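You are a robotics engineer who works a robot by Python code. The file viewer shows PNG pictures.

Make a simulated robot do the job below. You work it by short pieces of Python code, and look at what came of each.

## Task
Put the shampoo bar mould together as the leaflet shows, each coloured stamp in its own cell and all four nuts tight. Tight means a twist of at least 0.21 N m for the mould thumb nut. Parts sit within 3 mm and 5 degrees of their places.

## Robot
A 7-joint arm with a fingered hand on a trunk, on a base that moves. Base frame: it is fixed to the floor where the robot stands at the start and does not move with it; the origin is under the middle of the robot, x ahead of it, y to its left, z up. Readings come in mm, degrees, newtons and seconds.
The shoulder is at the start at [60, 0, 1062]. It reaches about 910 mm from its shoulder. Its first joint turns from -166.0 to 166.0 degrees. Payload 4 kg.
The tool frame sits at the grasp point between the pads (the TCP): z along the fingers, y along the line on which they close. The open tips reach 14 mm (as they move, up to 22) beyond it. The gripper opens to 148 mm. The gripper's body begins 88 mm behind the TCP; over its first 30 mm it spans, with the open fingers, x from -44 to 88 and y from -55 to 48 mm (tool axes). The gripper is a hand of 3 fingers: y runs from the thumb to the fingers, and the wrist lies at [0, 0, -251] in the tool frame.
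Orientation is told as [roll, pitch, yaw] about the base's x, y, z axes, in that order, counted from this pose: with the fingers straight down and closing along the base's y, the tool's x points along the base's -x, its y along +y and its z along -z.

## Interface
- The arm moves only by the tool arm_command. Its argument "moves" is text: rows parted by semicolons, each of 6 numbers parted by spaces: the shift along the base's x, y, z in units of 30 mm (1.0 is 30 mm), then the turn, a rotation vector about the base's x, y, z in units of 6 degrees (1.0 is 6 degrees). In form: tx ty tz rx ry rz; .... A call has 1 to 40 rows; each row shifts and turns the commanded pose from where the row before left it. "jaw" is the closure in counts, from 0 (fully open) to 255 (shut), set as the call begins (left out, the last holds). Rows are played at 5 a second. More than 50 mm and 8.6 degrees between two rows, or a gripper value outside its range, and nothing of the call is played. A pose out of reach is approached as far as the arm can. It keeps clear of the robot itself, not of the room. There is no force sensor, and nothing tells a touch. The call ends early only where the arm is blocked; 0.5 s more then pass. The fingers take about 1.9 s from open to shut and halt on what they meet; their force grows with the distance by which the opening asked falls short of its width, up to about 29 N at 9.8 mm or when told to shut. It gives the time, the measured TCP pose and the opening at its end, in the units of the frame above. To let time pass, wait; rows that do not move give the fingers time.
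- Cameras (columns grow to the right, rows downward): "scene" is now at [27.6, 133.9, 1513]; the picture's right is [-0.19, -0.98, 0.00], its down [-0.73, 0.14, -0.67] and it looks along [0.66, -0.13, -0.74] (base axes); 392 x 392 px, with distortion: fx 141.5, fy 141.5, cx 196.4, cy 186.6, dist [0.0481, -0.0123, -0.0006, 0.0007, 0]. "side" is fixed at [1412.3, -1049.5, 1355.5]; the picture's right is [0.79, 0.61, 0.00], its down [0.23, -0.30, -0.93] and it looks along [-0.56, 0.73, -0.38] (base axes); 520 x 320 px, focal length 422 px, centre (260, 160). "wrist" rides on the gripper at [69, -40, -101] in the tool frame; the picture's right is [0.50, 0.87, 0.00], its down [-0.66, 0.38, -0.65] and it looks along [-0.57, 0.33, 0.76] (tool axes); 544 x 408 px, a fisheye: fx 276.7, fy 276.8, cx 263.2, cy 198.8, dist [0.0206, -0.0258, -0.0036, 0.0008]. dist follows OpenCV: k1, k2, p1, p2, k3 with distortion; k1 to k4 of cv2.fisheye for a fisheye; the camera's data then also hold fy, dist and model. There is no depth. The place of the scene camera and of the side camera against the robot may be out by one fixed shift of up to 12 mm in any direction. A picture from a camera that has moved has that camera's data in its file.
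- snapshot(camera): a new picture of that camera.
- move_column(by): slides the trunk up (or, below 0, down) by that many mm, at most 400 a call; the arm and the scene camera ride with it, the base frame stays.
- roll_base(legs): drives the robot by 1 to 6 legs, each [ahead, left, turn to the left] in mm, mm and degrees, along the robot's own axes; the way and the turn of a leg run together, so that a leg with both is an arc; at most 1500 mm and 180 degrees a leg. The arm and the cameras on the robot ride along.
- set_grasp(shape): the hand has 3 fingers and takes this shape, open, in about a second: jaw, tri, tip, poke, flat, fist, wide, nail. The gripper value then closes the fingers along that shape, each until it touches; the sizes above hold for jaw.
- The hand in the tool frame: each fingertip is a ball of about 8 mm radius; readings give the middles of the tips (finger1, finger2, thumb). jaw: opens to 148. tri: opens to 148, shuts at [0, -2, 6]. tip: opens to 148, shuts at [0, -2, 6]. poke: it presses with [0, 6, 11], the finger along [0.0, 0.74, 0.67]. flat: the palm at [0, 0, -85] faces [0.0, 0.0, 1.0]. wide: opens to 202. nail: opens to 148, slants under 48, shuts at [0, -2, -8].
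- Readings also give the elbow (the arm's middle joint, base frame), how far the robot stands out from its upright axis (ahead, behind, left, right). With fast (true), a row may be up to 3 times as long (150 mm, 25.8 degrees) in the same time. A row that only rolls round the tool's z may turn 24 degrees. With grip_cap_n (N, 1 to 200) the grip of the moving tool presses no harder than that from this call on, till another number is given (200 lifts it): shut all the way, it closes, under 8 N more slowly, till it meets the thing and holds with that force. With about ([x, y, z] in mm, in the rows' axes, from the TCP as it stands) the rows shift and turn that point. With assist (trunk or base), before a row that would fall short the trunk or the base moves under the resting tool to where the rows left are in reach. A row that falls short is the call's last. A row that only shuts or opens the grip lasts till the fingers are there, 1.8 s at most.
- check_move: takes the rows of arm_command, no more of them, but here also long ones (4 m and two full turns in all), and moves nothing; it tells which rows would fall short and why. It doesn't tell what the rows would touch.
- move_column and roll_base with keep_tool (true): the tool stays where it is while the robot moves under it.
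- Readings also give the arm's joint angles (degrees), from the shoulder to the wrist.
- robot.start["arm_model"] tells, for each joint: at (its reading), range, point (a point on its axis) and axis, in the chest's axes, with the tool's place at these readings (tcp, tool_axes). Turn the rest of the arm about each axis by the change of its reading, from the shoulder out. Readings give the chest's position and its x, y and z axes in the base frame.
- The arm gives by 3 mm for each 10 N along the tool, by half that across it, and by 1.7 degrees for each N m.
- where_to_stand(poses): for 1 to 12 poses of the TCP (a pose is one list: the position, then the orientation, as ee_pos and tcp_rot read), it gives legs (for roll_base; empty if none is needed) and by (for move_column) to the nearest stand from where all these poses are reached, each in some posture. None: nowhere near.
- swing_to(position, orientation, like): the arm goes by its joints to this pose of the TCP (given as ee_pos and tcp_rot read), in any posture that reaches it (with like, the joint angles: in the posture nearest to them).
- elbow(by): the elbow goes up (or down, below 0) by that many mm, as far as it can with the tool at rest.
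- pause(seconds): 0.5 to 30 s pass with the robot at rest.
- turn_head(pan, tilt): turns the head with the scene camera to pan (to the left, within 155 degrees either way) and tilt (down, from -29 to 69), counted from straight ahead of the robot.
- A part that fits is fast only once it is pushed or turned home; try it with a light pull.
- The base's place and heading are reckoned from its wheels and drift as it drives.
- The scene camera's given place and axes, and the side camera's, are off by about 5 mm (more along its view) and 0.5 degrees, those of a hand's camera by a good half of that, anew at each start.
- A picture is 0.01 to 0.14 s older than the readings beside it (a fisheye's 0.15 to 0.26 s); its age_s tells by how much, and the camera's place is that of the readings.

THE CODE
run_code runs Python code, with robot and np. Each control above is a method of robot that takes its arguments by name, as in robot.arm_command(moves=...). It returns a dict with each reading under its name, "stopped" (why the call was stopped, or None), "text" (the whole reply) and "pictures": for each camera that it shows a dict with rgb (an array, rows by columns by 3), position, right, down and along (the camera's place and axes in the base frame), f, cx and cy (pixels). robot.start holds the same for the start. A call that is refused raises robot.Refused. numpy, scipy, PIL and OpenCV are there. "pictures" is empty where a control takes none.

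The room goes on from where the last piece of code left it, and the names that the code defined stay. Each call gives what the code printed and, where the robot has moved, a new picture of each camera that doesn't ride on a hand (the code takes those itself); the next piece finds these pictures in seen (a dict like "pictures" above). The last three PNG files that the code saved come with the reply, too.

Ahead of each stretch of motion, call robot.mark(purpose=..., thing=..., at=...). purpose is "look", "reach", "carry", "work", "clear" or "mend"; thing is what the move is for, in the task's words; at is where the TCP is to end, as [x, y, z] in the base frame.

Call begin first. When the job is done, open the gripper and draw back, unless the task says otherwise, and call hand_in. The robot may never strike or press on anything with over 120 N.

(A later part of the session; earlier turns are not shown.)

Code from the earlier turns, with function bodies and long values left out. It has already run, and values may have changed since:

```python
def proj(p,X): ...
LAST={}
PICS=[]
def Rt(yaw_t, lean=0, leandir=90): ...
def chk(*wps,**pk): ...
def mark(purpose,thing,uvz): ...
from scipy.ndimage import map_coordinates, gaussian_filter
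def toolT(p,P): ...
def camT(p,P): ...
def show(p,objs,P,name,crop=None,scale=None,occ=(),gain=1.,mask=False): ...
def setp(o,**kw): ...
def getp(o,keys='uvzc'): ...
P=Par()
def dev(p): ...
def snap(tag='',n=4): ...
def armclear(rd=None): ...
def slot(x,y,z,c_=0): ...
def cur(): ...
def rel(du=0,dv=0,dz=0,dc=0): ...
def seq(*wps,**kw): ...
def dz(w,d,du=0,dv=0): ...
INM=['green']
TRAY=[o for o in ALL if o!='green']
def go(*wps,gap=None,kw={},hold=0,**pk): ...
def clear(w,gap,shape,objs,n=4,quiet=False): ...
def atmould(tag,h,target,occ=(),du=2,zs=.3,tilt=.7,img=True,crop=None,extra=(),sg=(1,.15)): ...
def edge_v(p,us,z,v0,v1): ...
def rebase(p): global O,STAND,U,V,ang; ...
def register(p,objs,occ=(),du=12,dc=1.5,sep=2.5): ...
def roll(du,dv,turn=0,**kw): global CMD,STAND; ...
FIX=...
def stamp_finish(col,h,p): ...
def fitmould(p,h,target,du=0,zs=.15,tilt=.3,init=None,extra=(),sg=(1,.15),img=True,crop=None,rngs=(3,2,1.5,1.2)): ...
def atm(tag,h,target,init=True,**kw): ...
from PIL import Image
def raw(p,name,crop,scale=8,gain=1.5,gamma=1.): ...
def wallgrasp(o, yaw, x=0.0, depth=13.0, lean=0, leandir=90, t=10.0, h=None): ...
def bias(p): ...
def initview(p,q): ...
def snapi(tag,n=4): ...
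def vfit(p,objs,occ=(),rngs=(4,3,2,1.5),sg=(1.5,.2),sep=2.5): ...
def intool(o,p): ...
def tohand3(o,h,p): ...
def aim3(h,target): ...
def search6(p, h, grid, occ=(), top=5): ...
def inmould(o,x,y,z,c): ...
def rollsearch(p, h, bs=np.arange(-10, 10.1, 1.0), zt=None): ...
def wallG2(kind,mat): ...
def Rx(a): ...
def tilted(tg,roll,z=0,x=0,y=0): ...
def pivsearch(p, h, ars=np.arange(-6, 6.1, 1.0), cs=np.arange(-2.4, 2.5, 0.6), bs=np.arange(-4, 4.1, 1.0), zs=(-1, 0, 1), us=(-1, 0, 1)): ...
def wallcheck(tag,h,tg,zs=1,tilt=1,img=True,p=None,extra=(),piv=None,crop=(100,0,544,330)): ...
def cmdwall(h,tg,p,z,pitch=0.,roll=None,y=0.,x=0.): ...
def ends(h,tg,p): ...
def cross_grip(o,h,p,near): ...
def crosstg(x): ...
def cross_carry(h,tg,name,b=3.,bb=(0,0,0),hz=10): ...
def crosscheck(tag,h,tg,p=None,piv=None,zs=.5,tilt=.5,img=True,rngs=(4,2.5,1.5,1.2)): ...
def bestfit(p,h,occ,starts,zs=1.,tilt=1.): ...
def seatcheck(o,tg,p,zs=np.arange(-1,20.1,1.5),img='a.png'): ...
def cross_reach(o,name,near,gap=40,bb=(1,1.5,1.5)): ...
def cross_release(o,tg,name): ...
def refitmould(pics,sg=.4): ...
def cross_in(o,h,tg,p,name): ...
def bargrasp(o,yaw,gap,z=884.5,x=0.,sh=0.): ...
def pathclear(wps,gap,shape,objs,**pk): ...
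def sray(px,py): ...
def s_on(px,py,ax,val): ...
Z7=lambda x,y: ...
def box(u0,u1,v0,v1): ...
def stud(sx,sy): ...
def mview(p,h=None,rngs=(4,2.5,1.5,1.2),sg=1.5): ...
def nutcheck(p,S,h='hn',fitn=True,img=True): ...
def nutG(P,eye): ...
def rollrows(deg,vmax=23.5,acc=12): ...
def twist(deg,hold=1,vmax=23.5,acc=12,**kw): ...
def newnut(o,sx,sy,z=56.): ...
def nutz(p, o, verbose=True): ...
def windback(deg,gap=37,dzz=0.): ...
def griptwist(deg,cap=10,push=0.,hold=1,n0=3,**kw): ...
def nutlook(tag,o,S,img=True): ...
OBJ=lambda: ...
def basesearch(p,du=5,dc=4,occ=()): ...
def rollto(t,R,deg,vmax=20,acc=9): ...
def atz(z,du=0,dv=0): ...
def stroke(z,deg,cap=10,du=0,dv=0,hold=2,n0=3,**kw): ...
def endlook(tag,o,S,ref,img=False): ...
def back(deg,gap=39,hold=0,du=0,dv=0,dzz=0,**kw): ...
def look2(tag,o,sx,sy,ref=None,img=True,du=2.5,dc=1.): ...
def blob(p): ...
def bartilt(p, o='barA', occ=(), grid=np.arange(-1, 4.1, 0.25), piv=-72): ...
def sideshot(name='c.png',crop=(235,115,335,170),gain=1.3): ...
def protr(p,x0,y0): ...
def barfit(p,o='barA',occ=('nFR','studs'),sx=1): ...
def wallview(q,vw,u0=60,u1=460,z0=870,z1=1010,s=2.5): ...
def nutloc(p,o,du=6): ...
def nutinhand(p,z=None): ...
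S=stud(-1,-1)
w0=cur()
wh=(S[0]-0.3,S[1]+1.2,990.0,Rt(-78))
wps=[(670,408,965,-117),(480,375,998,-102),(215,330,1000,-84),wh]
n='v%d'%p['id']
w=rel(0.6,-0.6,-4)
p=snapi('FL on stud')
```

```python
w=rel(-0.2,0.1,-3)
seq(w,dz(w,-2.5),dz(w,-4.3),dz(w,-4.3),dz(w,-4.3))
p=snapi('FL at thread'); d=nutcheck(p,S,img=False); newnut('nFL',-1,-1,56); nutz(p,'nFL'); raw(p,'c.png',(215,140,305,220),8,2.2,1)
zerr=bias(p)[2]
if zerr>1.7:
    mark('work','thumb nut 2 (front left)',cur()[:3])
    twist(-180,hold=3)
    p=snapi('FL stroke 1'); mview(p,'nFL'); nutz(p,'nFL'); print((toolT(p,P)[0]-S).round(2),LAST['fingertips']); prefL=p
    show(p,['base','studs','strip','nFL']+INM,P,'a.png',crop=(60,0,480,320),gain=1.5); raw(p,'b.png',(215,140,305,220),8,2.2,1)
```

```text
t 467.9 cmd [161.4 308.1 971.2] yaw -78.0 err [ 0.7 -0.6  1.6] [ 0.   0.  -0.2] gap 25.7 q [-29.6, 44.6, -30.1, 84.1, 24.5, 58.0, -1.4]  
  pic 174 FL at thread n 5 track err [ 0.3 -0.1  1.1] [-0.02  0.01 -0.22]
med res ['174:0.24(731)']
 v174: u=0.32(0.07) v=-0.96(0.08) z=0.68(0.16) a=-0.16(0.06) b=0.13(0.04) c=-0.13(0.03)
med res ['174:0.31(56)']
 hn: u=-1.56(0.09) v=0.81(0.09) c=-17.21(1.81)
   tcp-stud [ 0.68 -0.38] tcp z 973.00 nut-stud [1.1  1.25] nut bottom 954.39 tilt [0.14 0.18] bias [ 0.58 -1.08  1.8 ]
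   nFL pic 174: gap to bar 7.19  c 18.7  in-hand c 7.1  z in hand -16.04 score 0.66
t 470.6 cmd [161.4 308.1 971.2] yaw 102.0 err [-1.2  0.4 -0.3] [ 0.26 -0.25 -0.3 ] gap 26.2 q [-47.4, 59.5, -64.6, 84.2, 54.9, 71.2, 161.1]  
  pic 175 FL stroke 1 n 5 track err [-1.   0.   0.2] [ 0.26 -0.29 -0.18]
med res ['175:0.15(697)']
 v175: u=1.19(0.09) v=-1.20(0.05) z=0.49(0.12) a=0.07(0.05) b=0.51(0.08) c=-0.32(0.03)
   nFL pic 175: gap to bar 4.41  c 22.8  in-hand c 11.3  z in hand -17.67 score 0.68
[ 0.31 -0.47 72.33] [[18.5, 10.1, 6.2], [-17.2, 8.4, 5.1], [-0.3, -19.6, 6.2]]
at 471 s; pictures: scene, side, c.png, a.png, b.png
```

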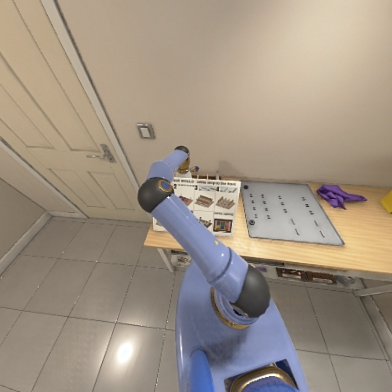

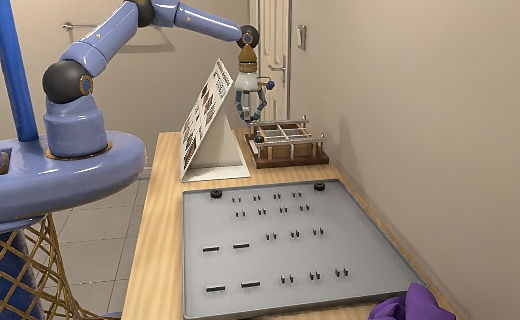

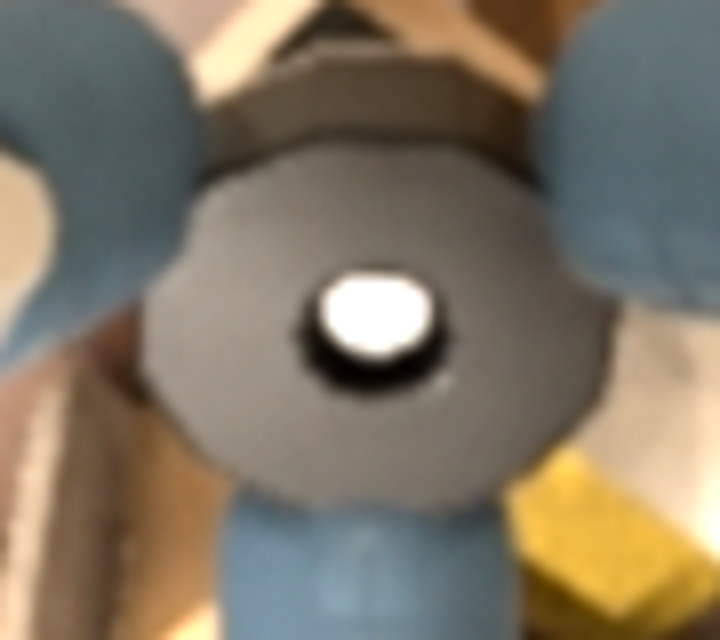

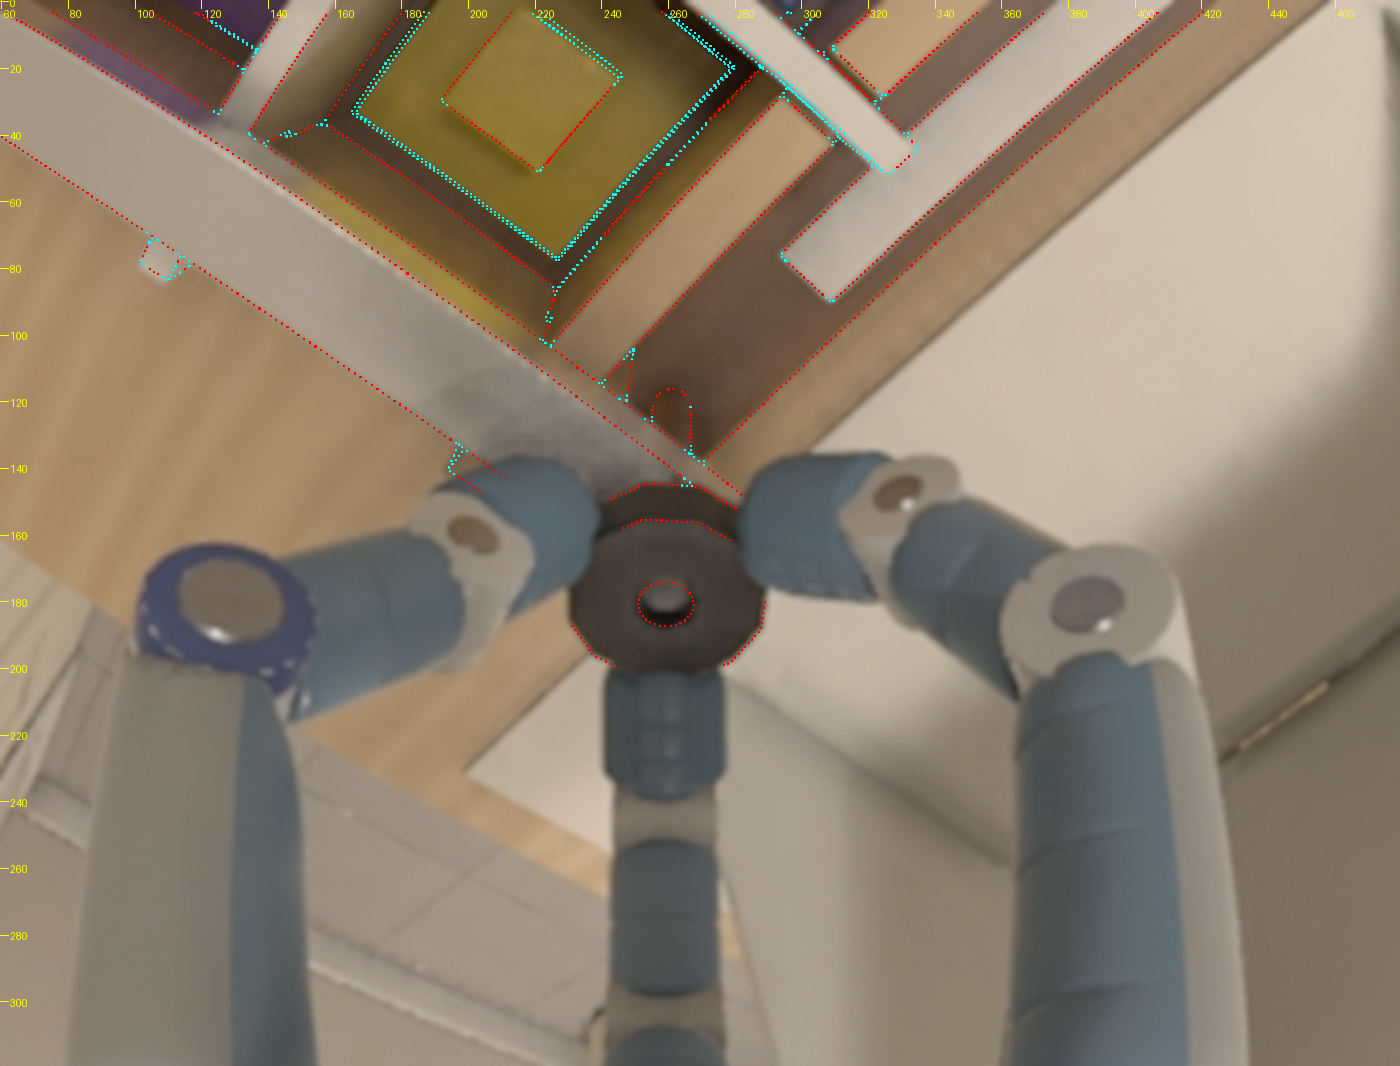

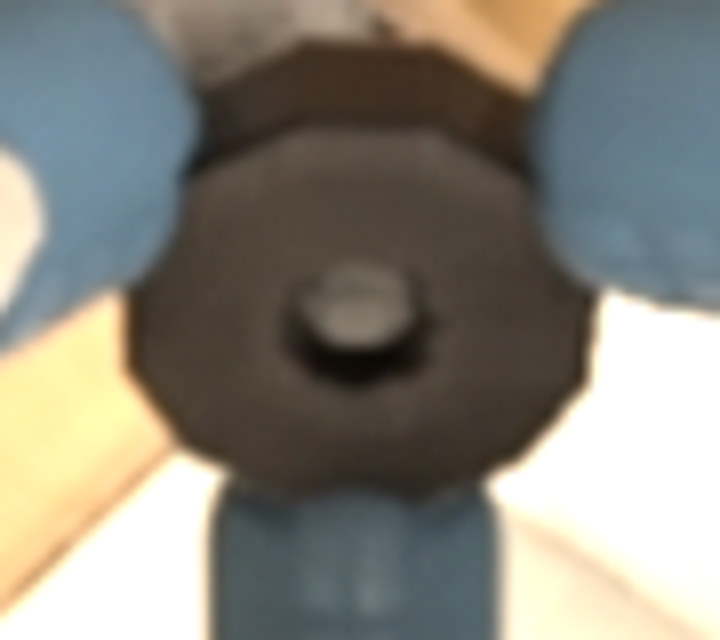

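```python
def extent(p,S):
    h=proj(camT(p,P),np.array([S+[0,0,64.5]]))[0]; r_=protr(p,*h); t,R=toolT(p,P); cd=(R@np.array([.866,-.5,0]))[:2]
    off=float((S-t)[:2]@cd); return round(r_[3]-0.19*off,2),round(off,1)
def cycle(o,S,ref,z,deg,tag,img=False,cap=10,gap=39,du=0,dv=0,back_=None):
    back(deg if back_ is None else back_,gap=gap,du=du,dv=dv,vmax=23.5,acc=12)
    stroke(z,-deg,cap=cap,vmax=23.5,acc=12,hold=3)
    p,g=endlook(tag,o,S,ref,img=img); f=np.array(LAST['fingertips']); r_=np.linalg.norm(f[:,:2],axis=1)
    print('   extent',extent(p,S),'finger radii',r_.round(1))
    ok=(r_.max()-r_.min()<3.2) and np.linalg.norm((toolT(p,P)[0]-S)[:2])<2
    return p,ok
for k,z in enumerate((970.2,969.6,969.0,968.4)):
    p,ok=cycle('nFL',S,prefL,z,190,'FL stroke %d'%(k+2),img=(k==3))
    if not ok: print('check'); break
```

```text
t 474.2 cmd [161.4 308.1 971.2] yaw -68.0 err [0.5 0.3 1.4] [ 0.19  0.07 -0.  ] gap 39.4 q [-28.8, 44.1, -28.6, 84.5, 23.3, 57.2, -10.9]  
t 477.5 cmd [161.4 308.1 970.2] yaw 102.0 err [-0.5  0.3 -0.2] [ 0.1  -0.49 -0.1 ] gap 26.8 q [-47.3, 60.3, -64.9, 84.1, 55.6, 71.6, 160.5]  
  pic 176 FL stroke 2 n 5 track err [-0.1 -0.3 -0.4] [ 0.03 -0.4  -0.04]
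   nFL pic 176: gap to bar 3.88  c 18.0  in-hand c 6.5  z in hand -16.23 score 0.71
   view [ 1.48 -0.32  0.11 -0.46] tcp-stud [1.52 0.1 ] z 969.87 [[16.5, 9.5, 6.7], [-18.1, 9.4, 6.3], [-0.2, -20.6, 4.4]]
   extent (np.float64(11.03), -1.2) finger radii [19.  20.4 20.6]
t 481.2 cmd [161.4 308.1 970.2] yaw -68.0 err [-0.8 -1.6  0.8] [-0.09 -0.04 -0.1 ] gap 38.1 q [-28.7, 44.4, -28.5, 84.2, 23.3, 57.4, -10.8]  
t 485.5 cmd [161.4 308.1 969.6] yaw 102.0 err [ 0.6  0.6 -0.1] [ 0.12 -0.08 -0.3 ] gap 25.3 q [-47.3, 60.1, -64.8, 84.5, 55.7, 71.2, 160.6]  
  pic 177 FL stroke 3 n 5 track err [ 1.2 -0.  -0.5] [ 0.13 -0.16 -0.37]
   nFL pic 177: gap to bar 3.31  c 9.8  in-hand c -1.2  z in hand -16.53 score 0.73
   view [ 0.74  0.6   0.5  -0.62] tcp-stud [2.01 1.25] z 969.60 [[16.8, 8.6, 5.8], [-19.1, 9.4, 6.6], [0.5, -18.6, 6.0]]
code208:6: RuntimeWarning: invalid value encountered in power
  ys=np.arange(y0-16,y0+16,.05); col=np.mean([map_coordinates(a,[ys,ys*0+xc+d],order=3) for d in (-1,0,1)],0); g=np.gradient(gaussian_filter(col**(1/2.2),8))
   extent (np.float64(10.69), -2.3) finger radii [18.9 21.3 18.6]
check
at 486 s; pictures: scene, side
```

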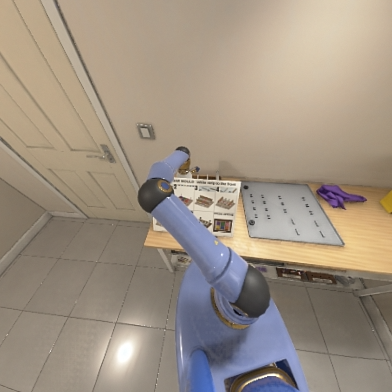

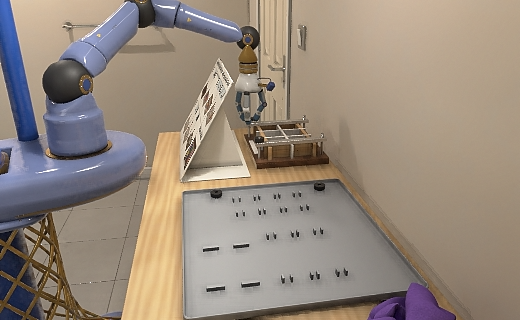

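```python
p,ok=cycle('nFL',S,PICS[-1],969.2,190,'FL stroke 4',du=-1.1,dv=-0.6)
if ok: p,ok=cycle('nFL',S,PICS[-1],968.8,190,'FL stroke 5',img=True)
```

```text
t 489.4 cmd [160.3 307.5 969.6] yaw -68.0 err [-0.7 -0.6  0.3] [ 0.26 -0.11  0.1 ] gap 38.1 q [-29.3, 44.4, -29.0, 84.5, 23.7, 57.0, -11.0]  
t 493.2 cmd [160.3 307.5 969.2] yaw 102.0 err [ 2.2 -0.1  0.3] [ 0.06 -0.29 -0.5 ] gap 24.4 q [-47.4, 60.2, -64.7, 84.5, 55.6, 71.1, 160.8]  
  pic 178 FL stroke 4 n 5 track err [ 2.1 -1.   0.2] [ 0.06 -0.33 -0.44]
   nFL pic 178: gap to bar 2.53  c 28.7  in-hand c -12.2  z in hand -16.81 score 0.72
   view [ 0.36  0.89 -0.26 -0.61] tcp-stud [1.46 0.01] z 969.11 [[16.9, 8.9, 5.6], [-17.6, 10.4, 5.9], [-0.4, -19.8, 5.6]]
   extent (np.float64(10.36), -1.1) finger radii [19.1 20.4 19.8]
t 496.9 cmd [160.3 307.5 969.2] yaw -68.0 err [ 0.8 -1.9  0.2] [0.28 0.11 0.4 ] gap 38.3 q [-29.0, 44.0, -28.7, 85.0, 23.5, 56.7, -11.4]  
t 501.2 cmd [160.3 307.5 968.8] yaw 102.0 err [ 1.5  0.3 -0.2] [ 0.12 -0.08 -0.6 ] gap 24.7 q [-47.7, 60.6, -65.8, 84.5, 56.5, 71.8, 160.4]  
  pic 179 FL stroke 5 n 5 track err [ 1.5 -0.2 -0.7] [ 0.15 -0.14 -0.55]
   nFL pic 179: gap to bar 1.82  c 25.6  in-hand c 14.7  z in hand -17.20 score 0.70
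   view [ 0.38  0.45  0.64 -0.46] tcp-stud [0.87 0.32] z 968.79 [[17.8, 9.7, 4.7], [-17.7, 8.7, 6.3], [0.1, -19.7, 5.3]]
   extent (np.float64(10.16), -0.9) finger radii [20.3 19.7 19.7]
at 501 s; pictures: scene, side, a.png, b.png
```

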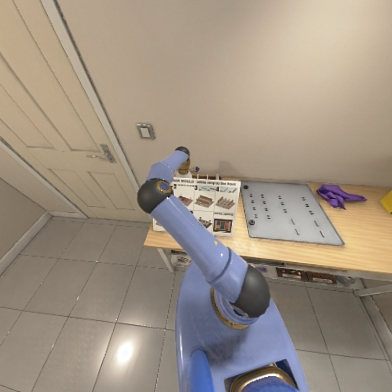

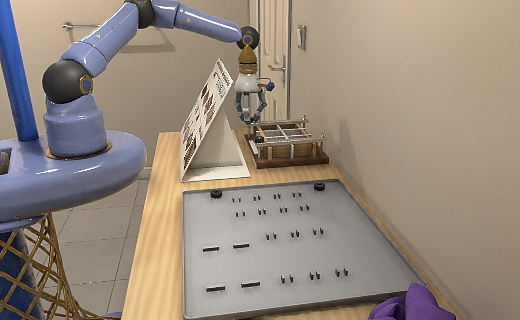

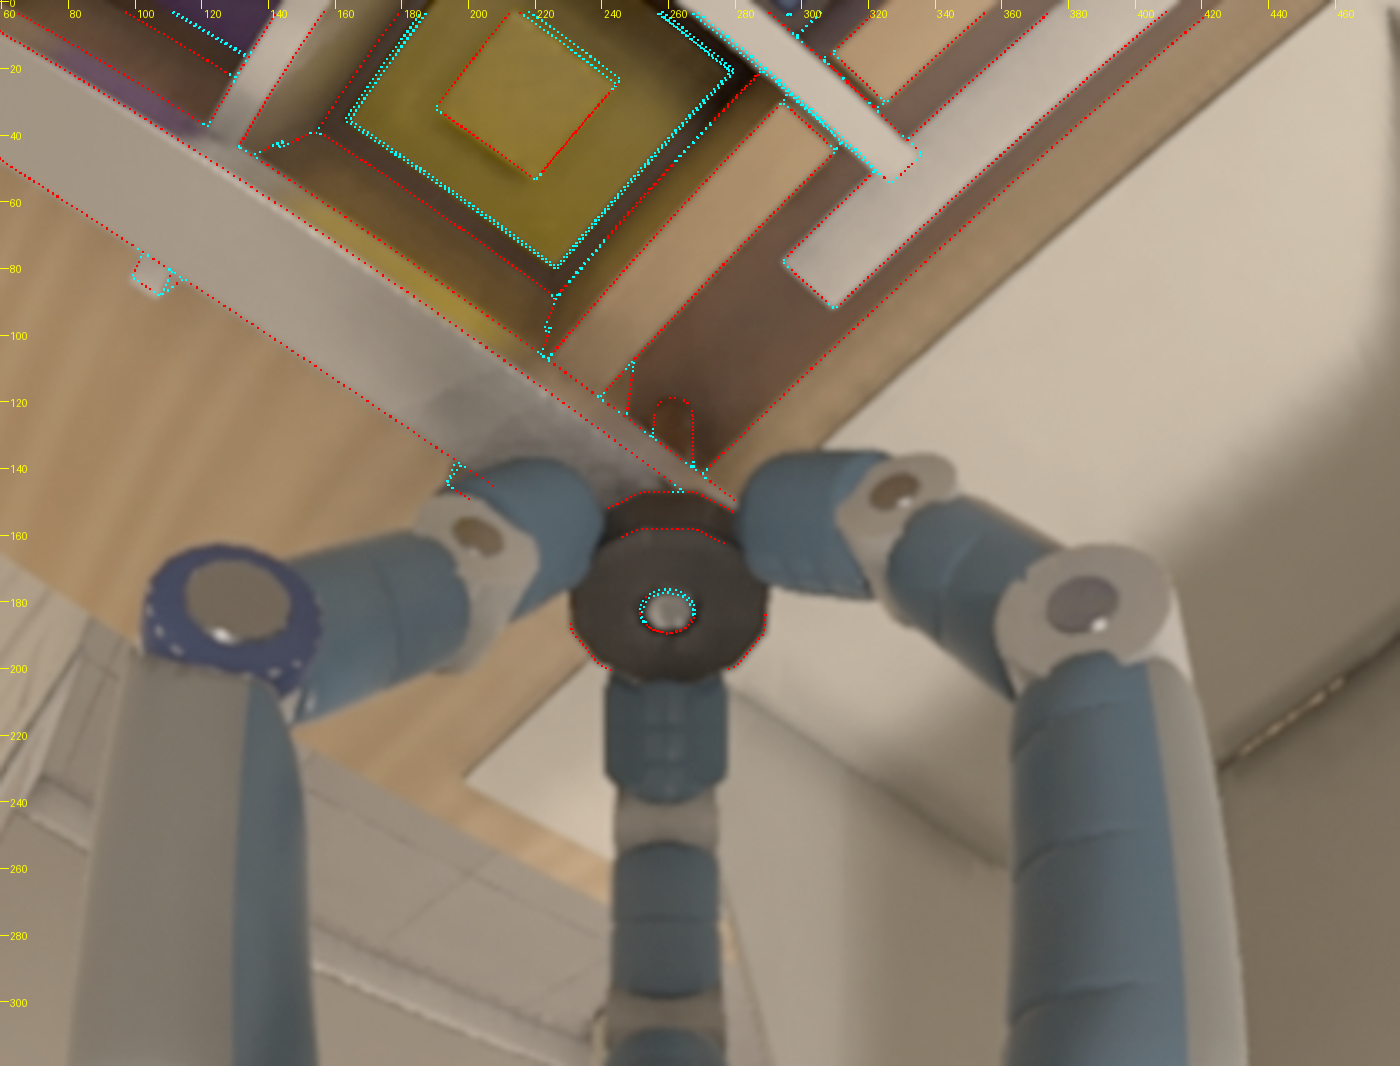

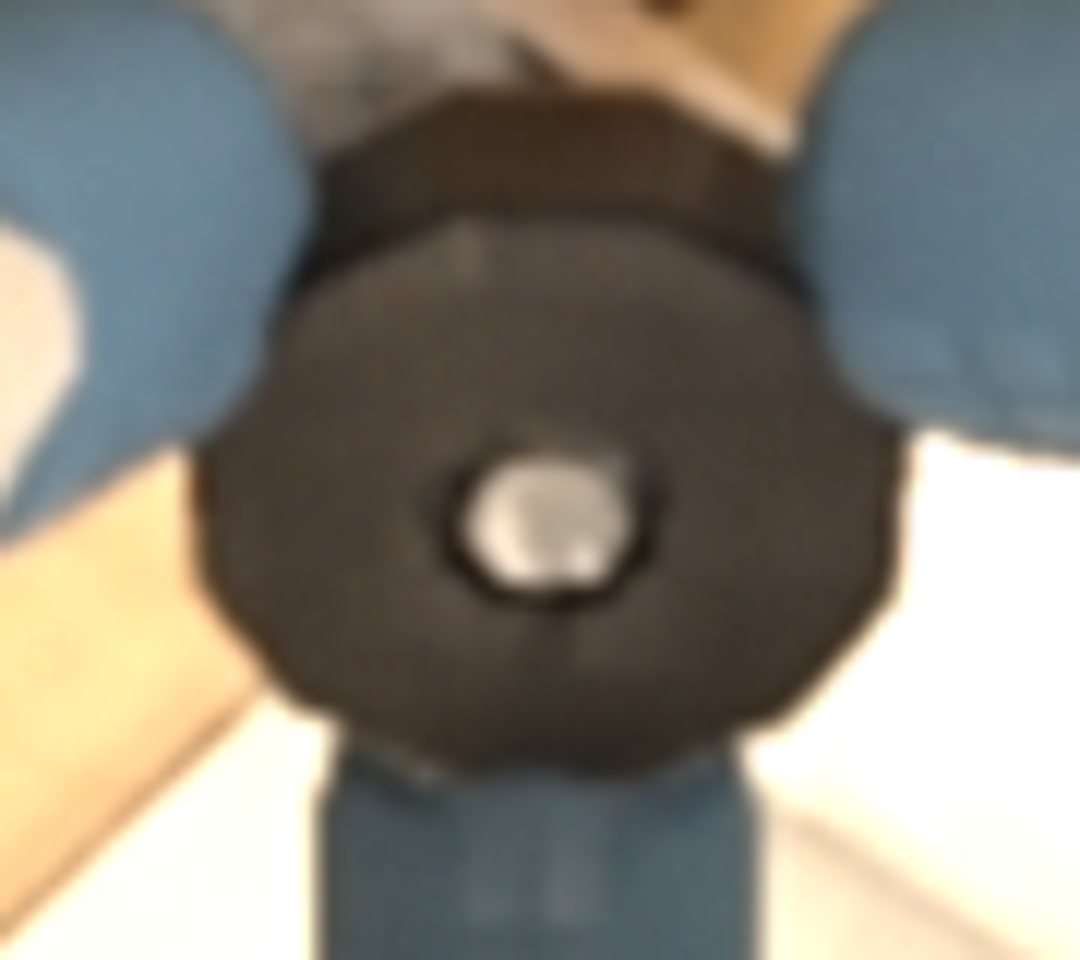

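```python
p,ok=cycle('nFL',S,PICS[-1],968.7,190,'FL stroke 6',du=-0.3)
bartilt(p,'barB',occ=['nFL'],grid=np.arange(-.5,3.1,.25),piv=-80.4)
if ok:
    p,ok=cycle('nFL',S,PICS[-1],968.7,190,'FL stroke 7',img=True)
    bartilt(p,'barB',occ=['nFL'],grid=np.arange(-.5,3.1,.25),piv=-80.4)
_=sideshot()
```

```text
t 505.1 cmd [160.  307.5 968.8] yaw -68.0 err [-0.4 -1.8  1.5] [ 0.26 -0.11  0.2 ] gap 40.3 q [-29.4, 44.4, -29.1, 84.5, 23.7, 57.1, -11.0]  
t 509.2 cmd [160.  307.5 968.7] yaw 102.0 err [ 1.4 -0.5  1.3] [-0.02 -0.41 -0.3 ] gap 26.9 q [-47.7, 60.9, -65.8, 84.3, 56.4, 72.0, 160.4]  
  pic 180 FL stroke 6 n 5 track err [ 2.  -1.   0.6] [-0.02 -0.47 -0.3 ]
   nFL pic 180: gap to bar 1.09  c 20.3  in-hand c 9.2  z in hand -18.38 score 0.72
   view [ 0.81  0.84 -0.03 -0.65] tcp-stud [ 1.48 -0.1 ] z 969.23 [[17.8, 9.0, 7.1], [-17.0, 11.1, 5.7], [0.1, -21.6, 5.2]]
   extent (np.float64(10.25), -1.1) finger radii [19.9 20.3 21.6]
   pic 180 [(np.float64(0.592), np.float64(0.25), 1), (np.float64(0.591), np.float64(-0.25), 1), (np.float64(0.588), np.float64(0.5), 1)]
t 512.9 cmd [160.  307.5 968.7] yaw -68.0 err [ 1.4 -1.6  1.6] [0.15 0.17 0.4 ] gap 40.4 q [-29.6, 44.4, -29.6, 84.7, 24.5, 57.0, -12.0]  
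t 516.7 cmd [160.  307.5 968.7] yaw 102.0 err [ 1.7 -1.   0.5] [ 0.2  -0.47 -0.5 ] gap 27.0 q [-47.7, 60.9, -65.8, 84.4, 56.5, 71.7, 160.4]  
  pic 181 FL stroke 7 n 5 track err [ 2.2 -1.   0.7] [ 0.2  -0.47 -0.45]
   nFL pic 181: gap to bar 0.45  c 15.0  in-hand c 4.0  z in hand -19.12 score 0.71
   view [ 0.91  1.17 -0.02 -0.62] tcp-stud [1.8  0.28] z 969.34 [[17.0, 8.1, 5.0], [-18.4, 10.7, 5.8], [-0.6, -20.5, 4.8]]
   extent (np.float64(14.74), -1.5) finger radii [18.8 21.3 20.5]
   pic 181 [(np.float64(0.607), np.float64(0.25), 1), (np.float64(0.607), np.float64(-0.25), 1), (np.float64(0.604), np.float64(0.5), 1)]
at 517 s; pictures: scene, side, a.png, b.png, c.png
```

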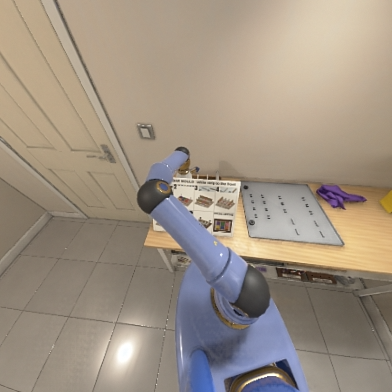

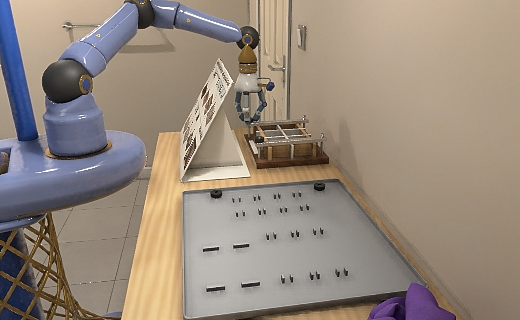

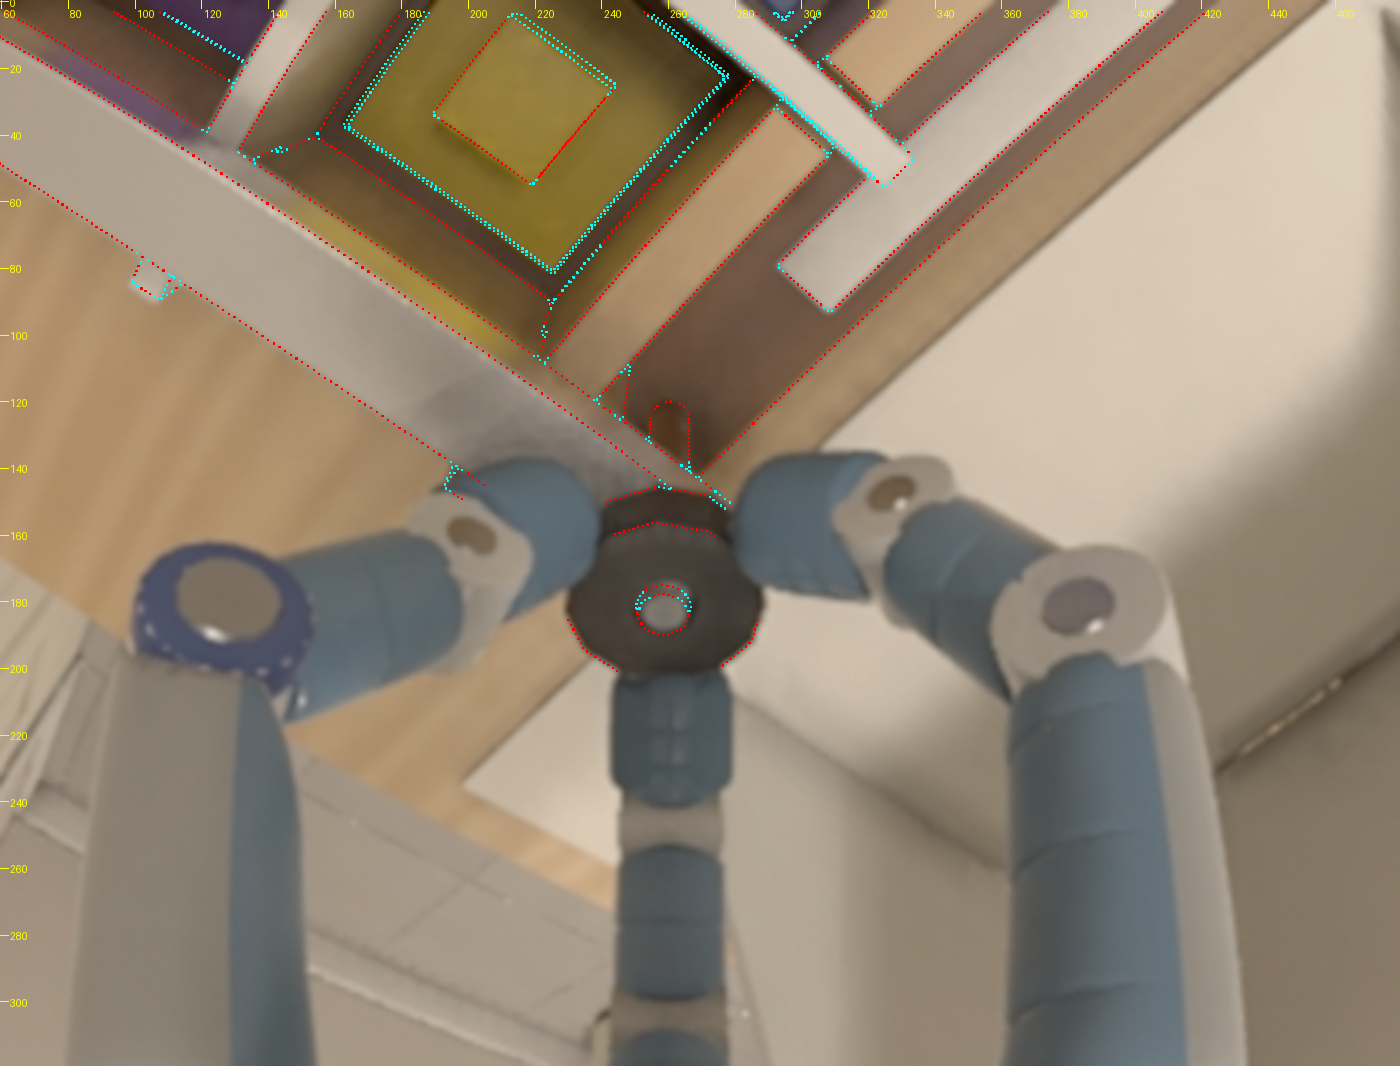

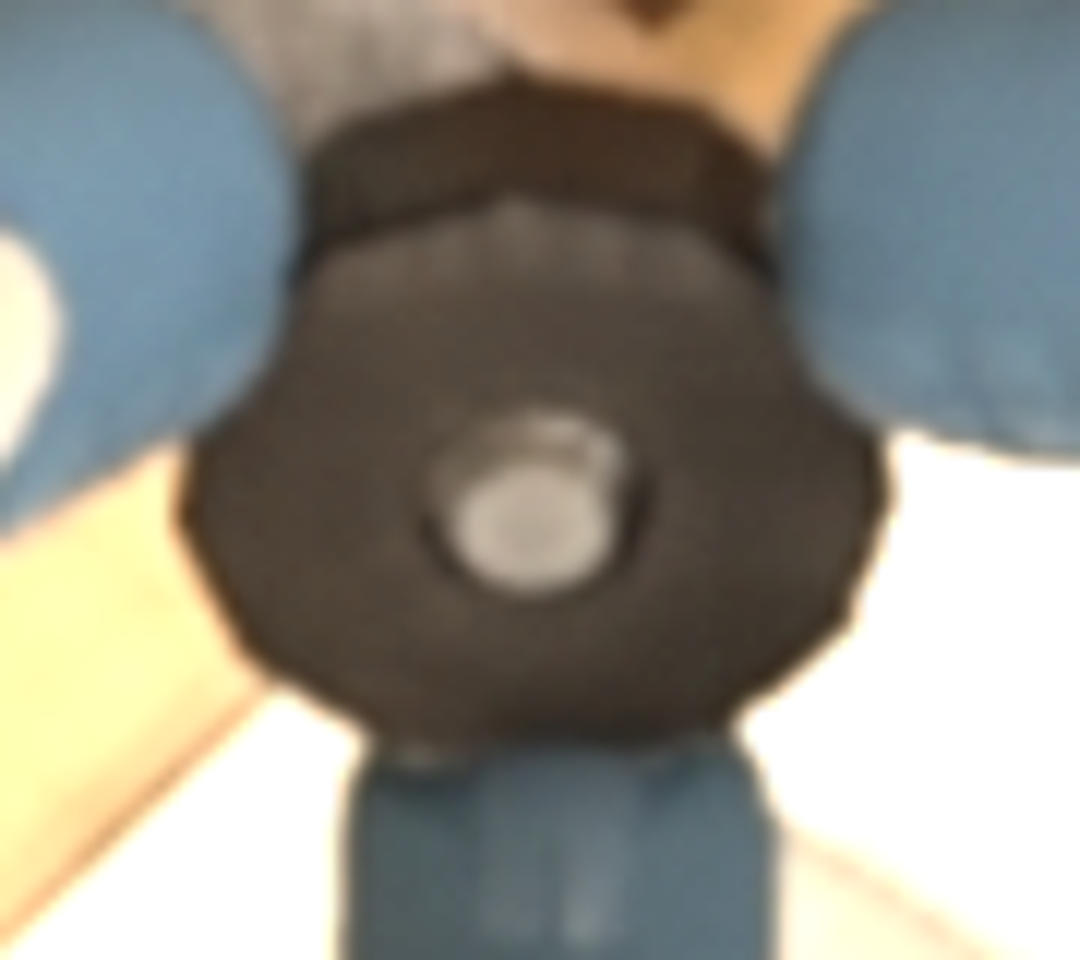

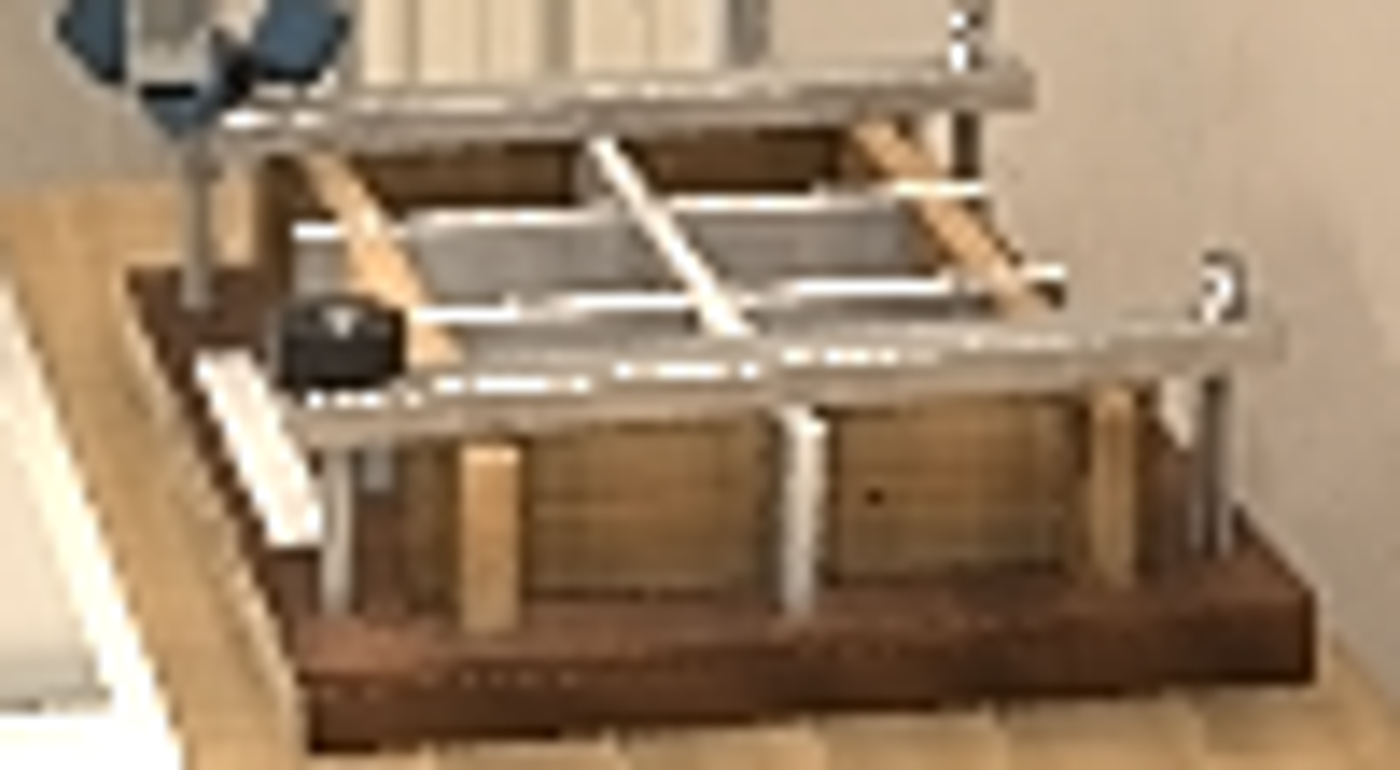

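```python
INM.append('nFL') if 'nFL' not in INM else None
def plane_view(q,z,u0,u1,v0,v1,s=4):
    uu,vv=np.meshgrid(np.arange(u0,u1,1/s),np.arange(v1,v0,-1/s)); X=np.stack([uu,vv,uu*0+z],-1).reshape(-1,3)
    uv=proj(camT(q,P),X); return np.stack([map_coordinates(q['rgb'][...,k].astype(float),[uv[:,1],uv[:,0]],order=1).reshape(uu.shape) for k in range(3)],-1)
for q,us in ((PICS[181],(170,200,230,260)),(PICS[173],(100,120,140)),(PICS[163],(400,420,440))):
    for u in us:
        im=plane_view(q,880,u-3,u+3,250,290,s=4).mean(1); vs=np.arange(290,250,-.25); g=np.gradient(gaussian_filter(im[:,2],2))
        print(q['id'],u,'edge v %.1f'%vs[np.argmax(g)],end='; ')
    print()
print(getp('base','uvc'), slot(-131.2,-108.6,0)[0], slot(131.2,-108.6,0)[0])
S1=S+[-23,-22.5,0]
for yw in (102,130,160,190,220,250,-100,-90,-80): print(yw,clear((S1[0],S1[1],968,Rt(yw)),39,'jaw',[],quiet=True)[:3])
```

```text
181 170 edge v 286.2; 181 200 edge v 270.2; 181 230 edge v 270.0; 181 260 edge v 270.2; 
173 100 edge v 268.5; 173 120 edge v 268.8; 173 140 edge v 268.8; 
163 400 edge v 270.2; 163 420 edge v 270.2; 163 440 edge v 270.5; 
[259.9  402.6    0.25] [129.18 293.43 899.52] [391.57 294.57 899.52]
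102 [(11.1, 'rib', 'f1.1'), (11.4, 'rib', 'f1.2'), (11.5, 'rib', 'f1.0')]
130 [(6.6, 'rib', 'f1.0'), (8.2, 'rib', 'f1.0'), (9.7, 'rib', 'f1.1')]
160 [(23.4, 'leaftop', 'body-200'), (30.5, 'rib', 'f1.2'), (31.4, 'rib', 'f1.2')]
190 [(23.1, 'leaftop', 'body-200'), (29.2, 'rib', 'f2.2'), (29.5, 'rib', 'f2.2')]
220 [(12.9, 'rib', 'f2.0'), (15.6, 'rib', 'f2.1'), (16.5, 'rib', 'f2.2')]
250 [(6.6, 'rib', 'f2.0'), (8.1, 'rib', 'f2.0'), (13.4, 'rib', 'f2.1')]
-100 [(14.5, 'rib', 'f2.0'), (15.0, 'rib', 'f2.0'), (19.0, 'rib', 'f2.1')]
-90 [(13.7, 'leaf', 'cam'), (16.9, 'leaf', 'cam'), (23.2, 'leaftop', 'body-200')]
-80 [(4.0, 'leaf', 'cam'), (6.3, 'leaf', 'cam'), (16.5, 'leaf', 'cam')]
at 517 s; pictures: none, as the robot has not moved
```

```python
Psave=getp('base','uvc').copy()
def shadowtip(q,vw,u0,u1,z0=890,z1=950,s=4):
    im=wallview(q,vw,u0,u1,z0,z1,s); m=np.percentile(im,70); return np.clip((im/max(m,1)-.7)/.4,0,1)*255
rows=[]
for vw in (540,546,552):
    rows.append(np.hstack([np.pad(shadowtip(PICS[i],vw,360,440),3) for i in (123,127,128,97,104,111)]))
    
Image.fromarray(np.vstack(rows).astype(np.uint8)).save('a.png')
for i in (123,127,128,97,104,111): print(i,PICS[i].get('tag'),camT(PICS[i],P)['position'].round() if isinstance(camT(PICS[i],P),dict) else None)
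```

```text
123 bar over left studs [ 124.  475. 1080.]
127 bar landed [ 123.  475. 1046.]
128 left bar released [ 122.  475. 1083.]
97 cross wall (white, left) hover [ 251.  333. 1083.]
104 cross wall (white, right) hover [ 318.  332. 1093.]
111 cross wall (wood, right end) hover [ 383.  332. 1091.]
at 517 s; pictures: a.png
```

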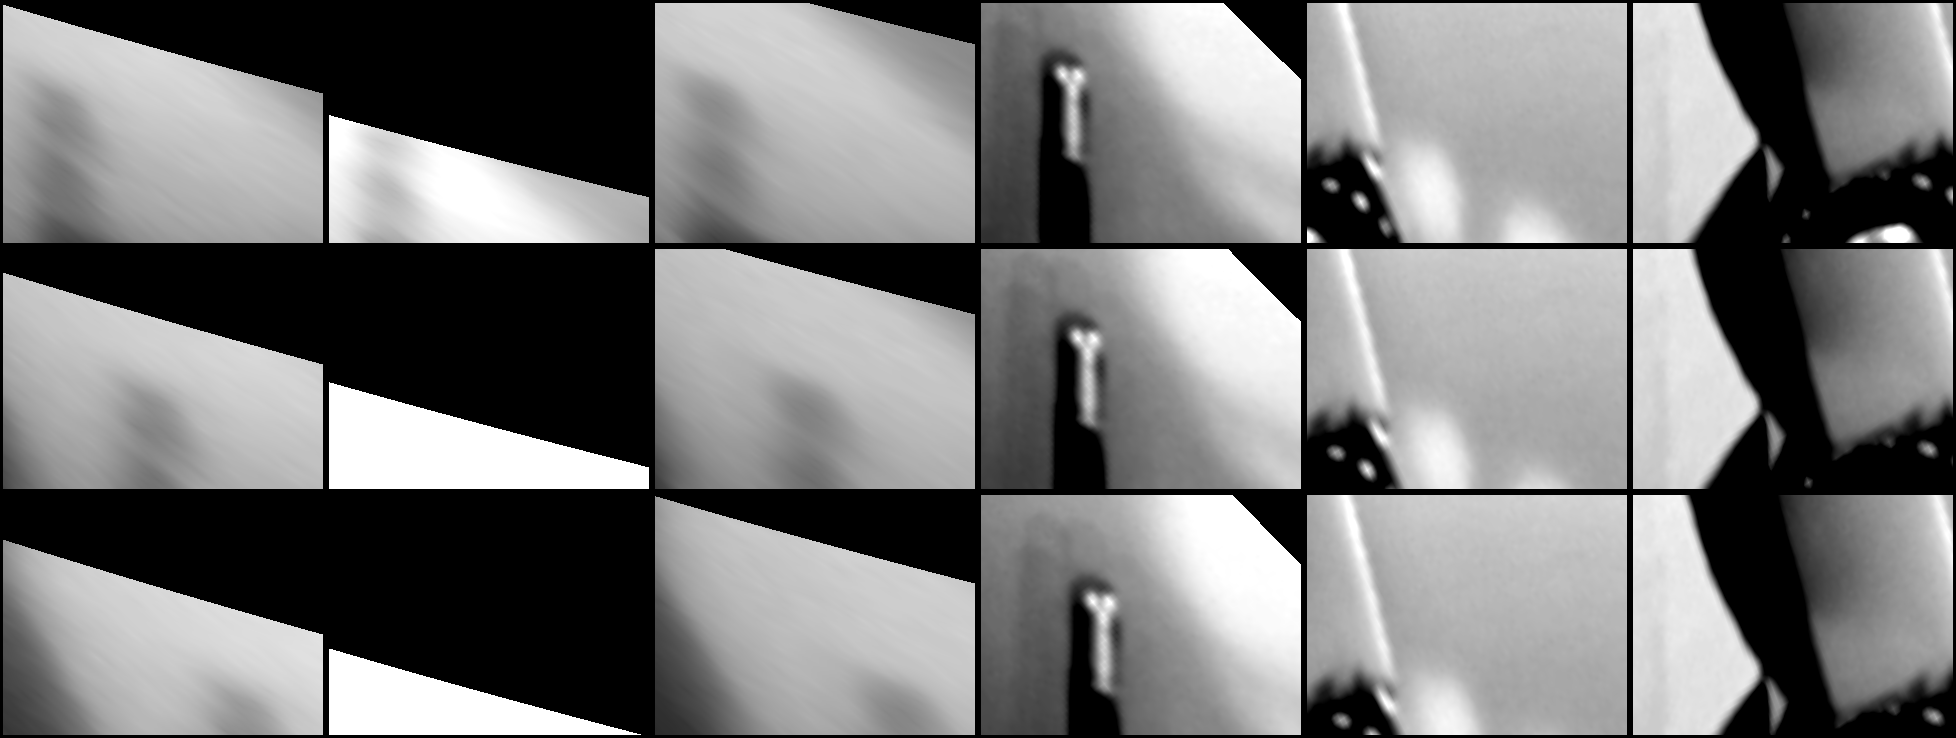

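```python
FIX[:]=[f for f in FIX if f[0] not in('WALL','plate')]+[('WALL',box(-500,1700,547,600),0,2000),('plate',box(28,446,80,269.5),880,884)]
w0=cur(); mark('work','mould (slide it forward, to make room for the back nuts)',(w0[0]-21,w0[1]-20,w0[2]-1))
w0=dz(w0,-0.8,-1.,0)
fs=[0,0,.06,.18,.34,.52,.70,.85,.95,1,1,1,1]
seq(*[dz(w0,0,-19.5*f,-18.5*f) for f in fs],gap=0,grip_cap_n=18)
p=snapi('mould pulled'); n='v%d'%p['id']; P[n+'.c']=-0.3; P[n+'.v']=0
setp('base',u=Psave[0]-19,v=Psave[1]-18)
basesearch(p,du=6,dc=3,occ=['nFL']); S=stud(-1,-1); print(S,toolT(p,P)[0],LAST['fingertips'])
print(slot(-131.2,-108.6,0)[0], slot(131.2,-108.6,0)[0], stud(-1,1), stud(1,1))
for u in (200,230,260,300):
    im=plane_view(p,880,u-3,u+3,255,274,s=4).mean(1); vs=np.arange(274,255,-.25); g=np.gradient(gaussian_filter(im[:,2],2)); print(u,'edge v %.1f'%vs[np.argmax(g)],end='; ')
show(p,['base','studs','strip']+INM,P,'a.png',crop=(60,0,480,320),gain=1.5); _=sideshot(crop=(225,110,335,175))
```

```text
t 519.4 cmd [139.5 289.  967.9] yaw 102.0 err [4.3 2.  0.9] [ 0.04 -0.2  -0.6 ] gap 27.1 q [-50.9, 60.2, -65.8, 86.0, 56.3, 71.2, 162.7]  
  pic 182 mould pulled n 5 track err [4.4 2.2 1.2] [ 0.05 -0.25 -0.67]
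   base [243.68 387.97  -0.02] score 0.64
[144.69 293.21 899.52] [144.83 291.18 968.31] [[17.0, 8.1, 5.0], [-16.7, 7.5, 4.8], [0.1, -21.6, 5.2]]
[112.45 279.41 899.52] [374.85 279.33 899.52] [144.74 482.79 899.52] [342.68 482.73 899.52]
200 edge v 271.2; 230 edge v 271.2; 260 edge v 271.5; 300 edge v 266.8;
at 519 s; pictures: scene, side, a.png, c.png
```

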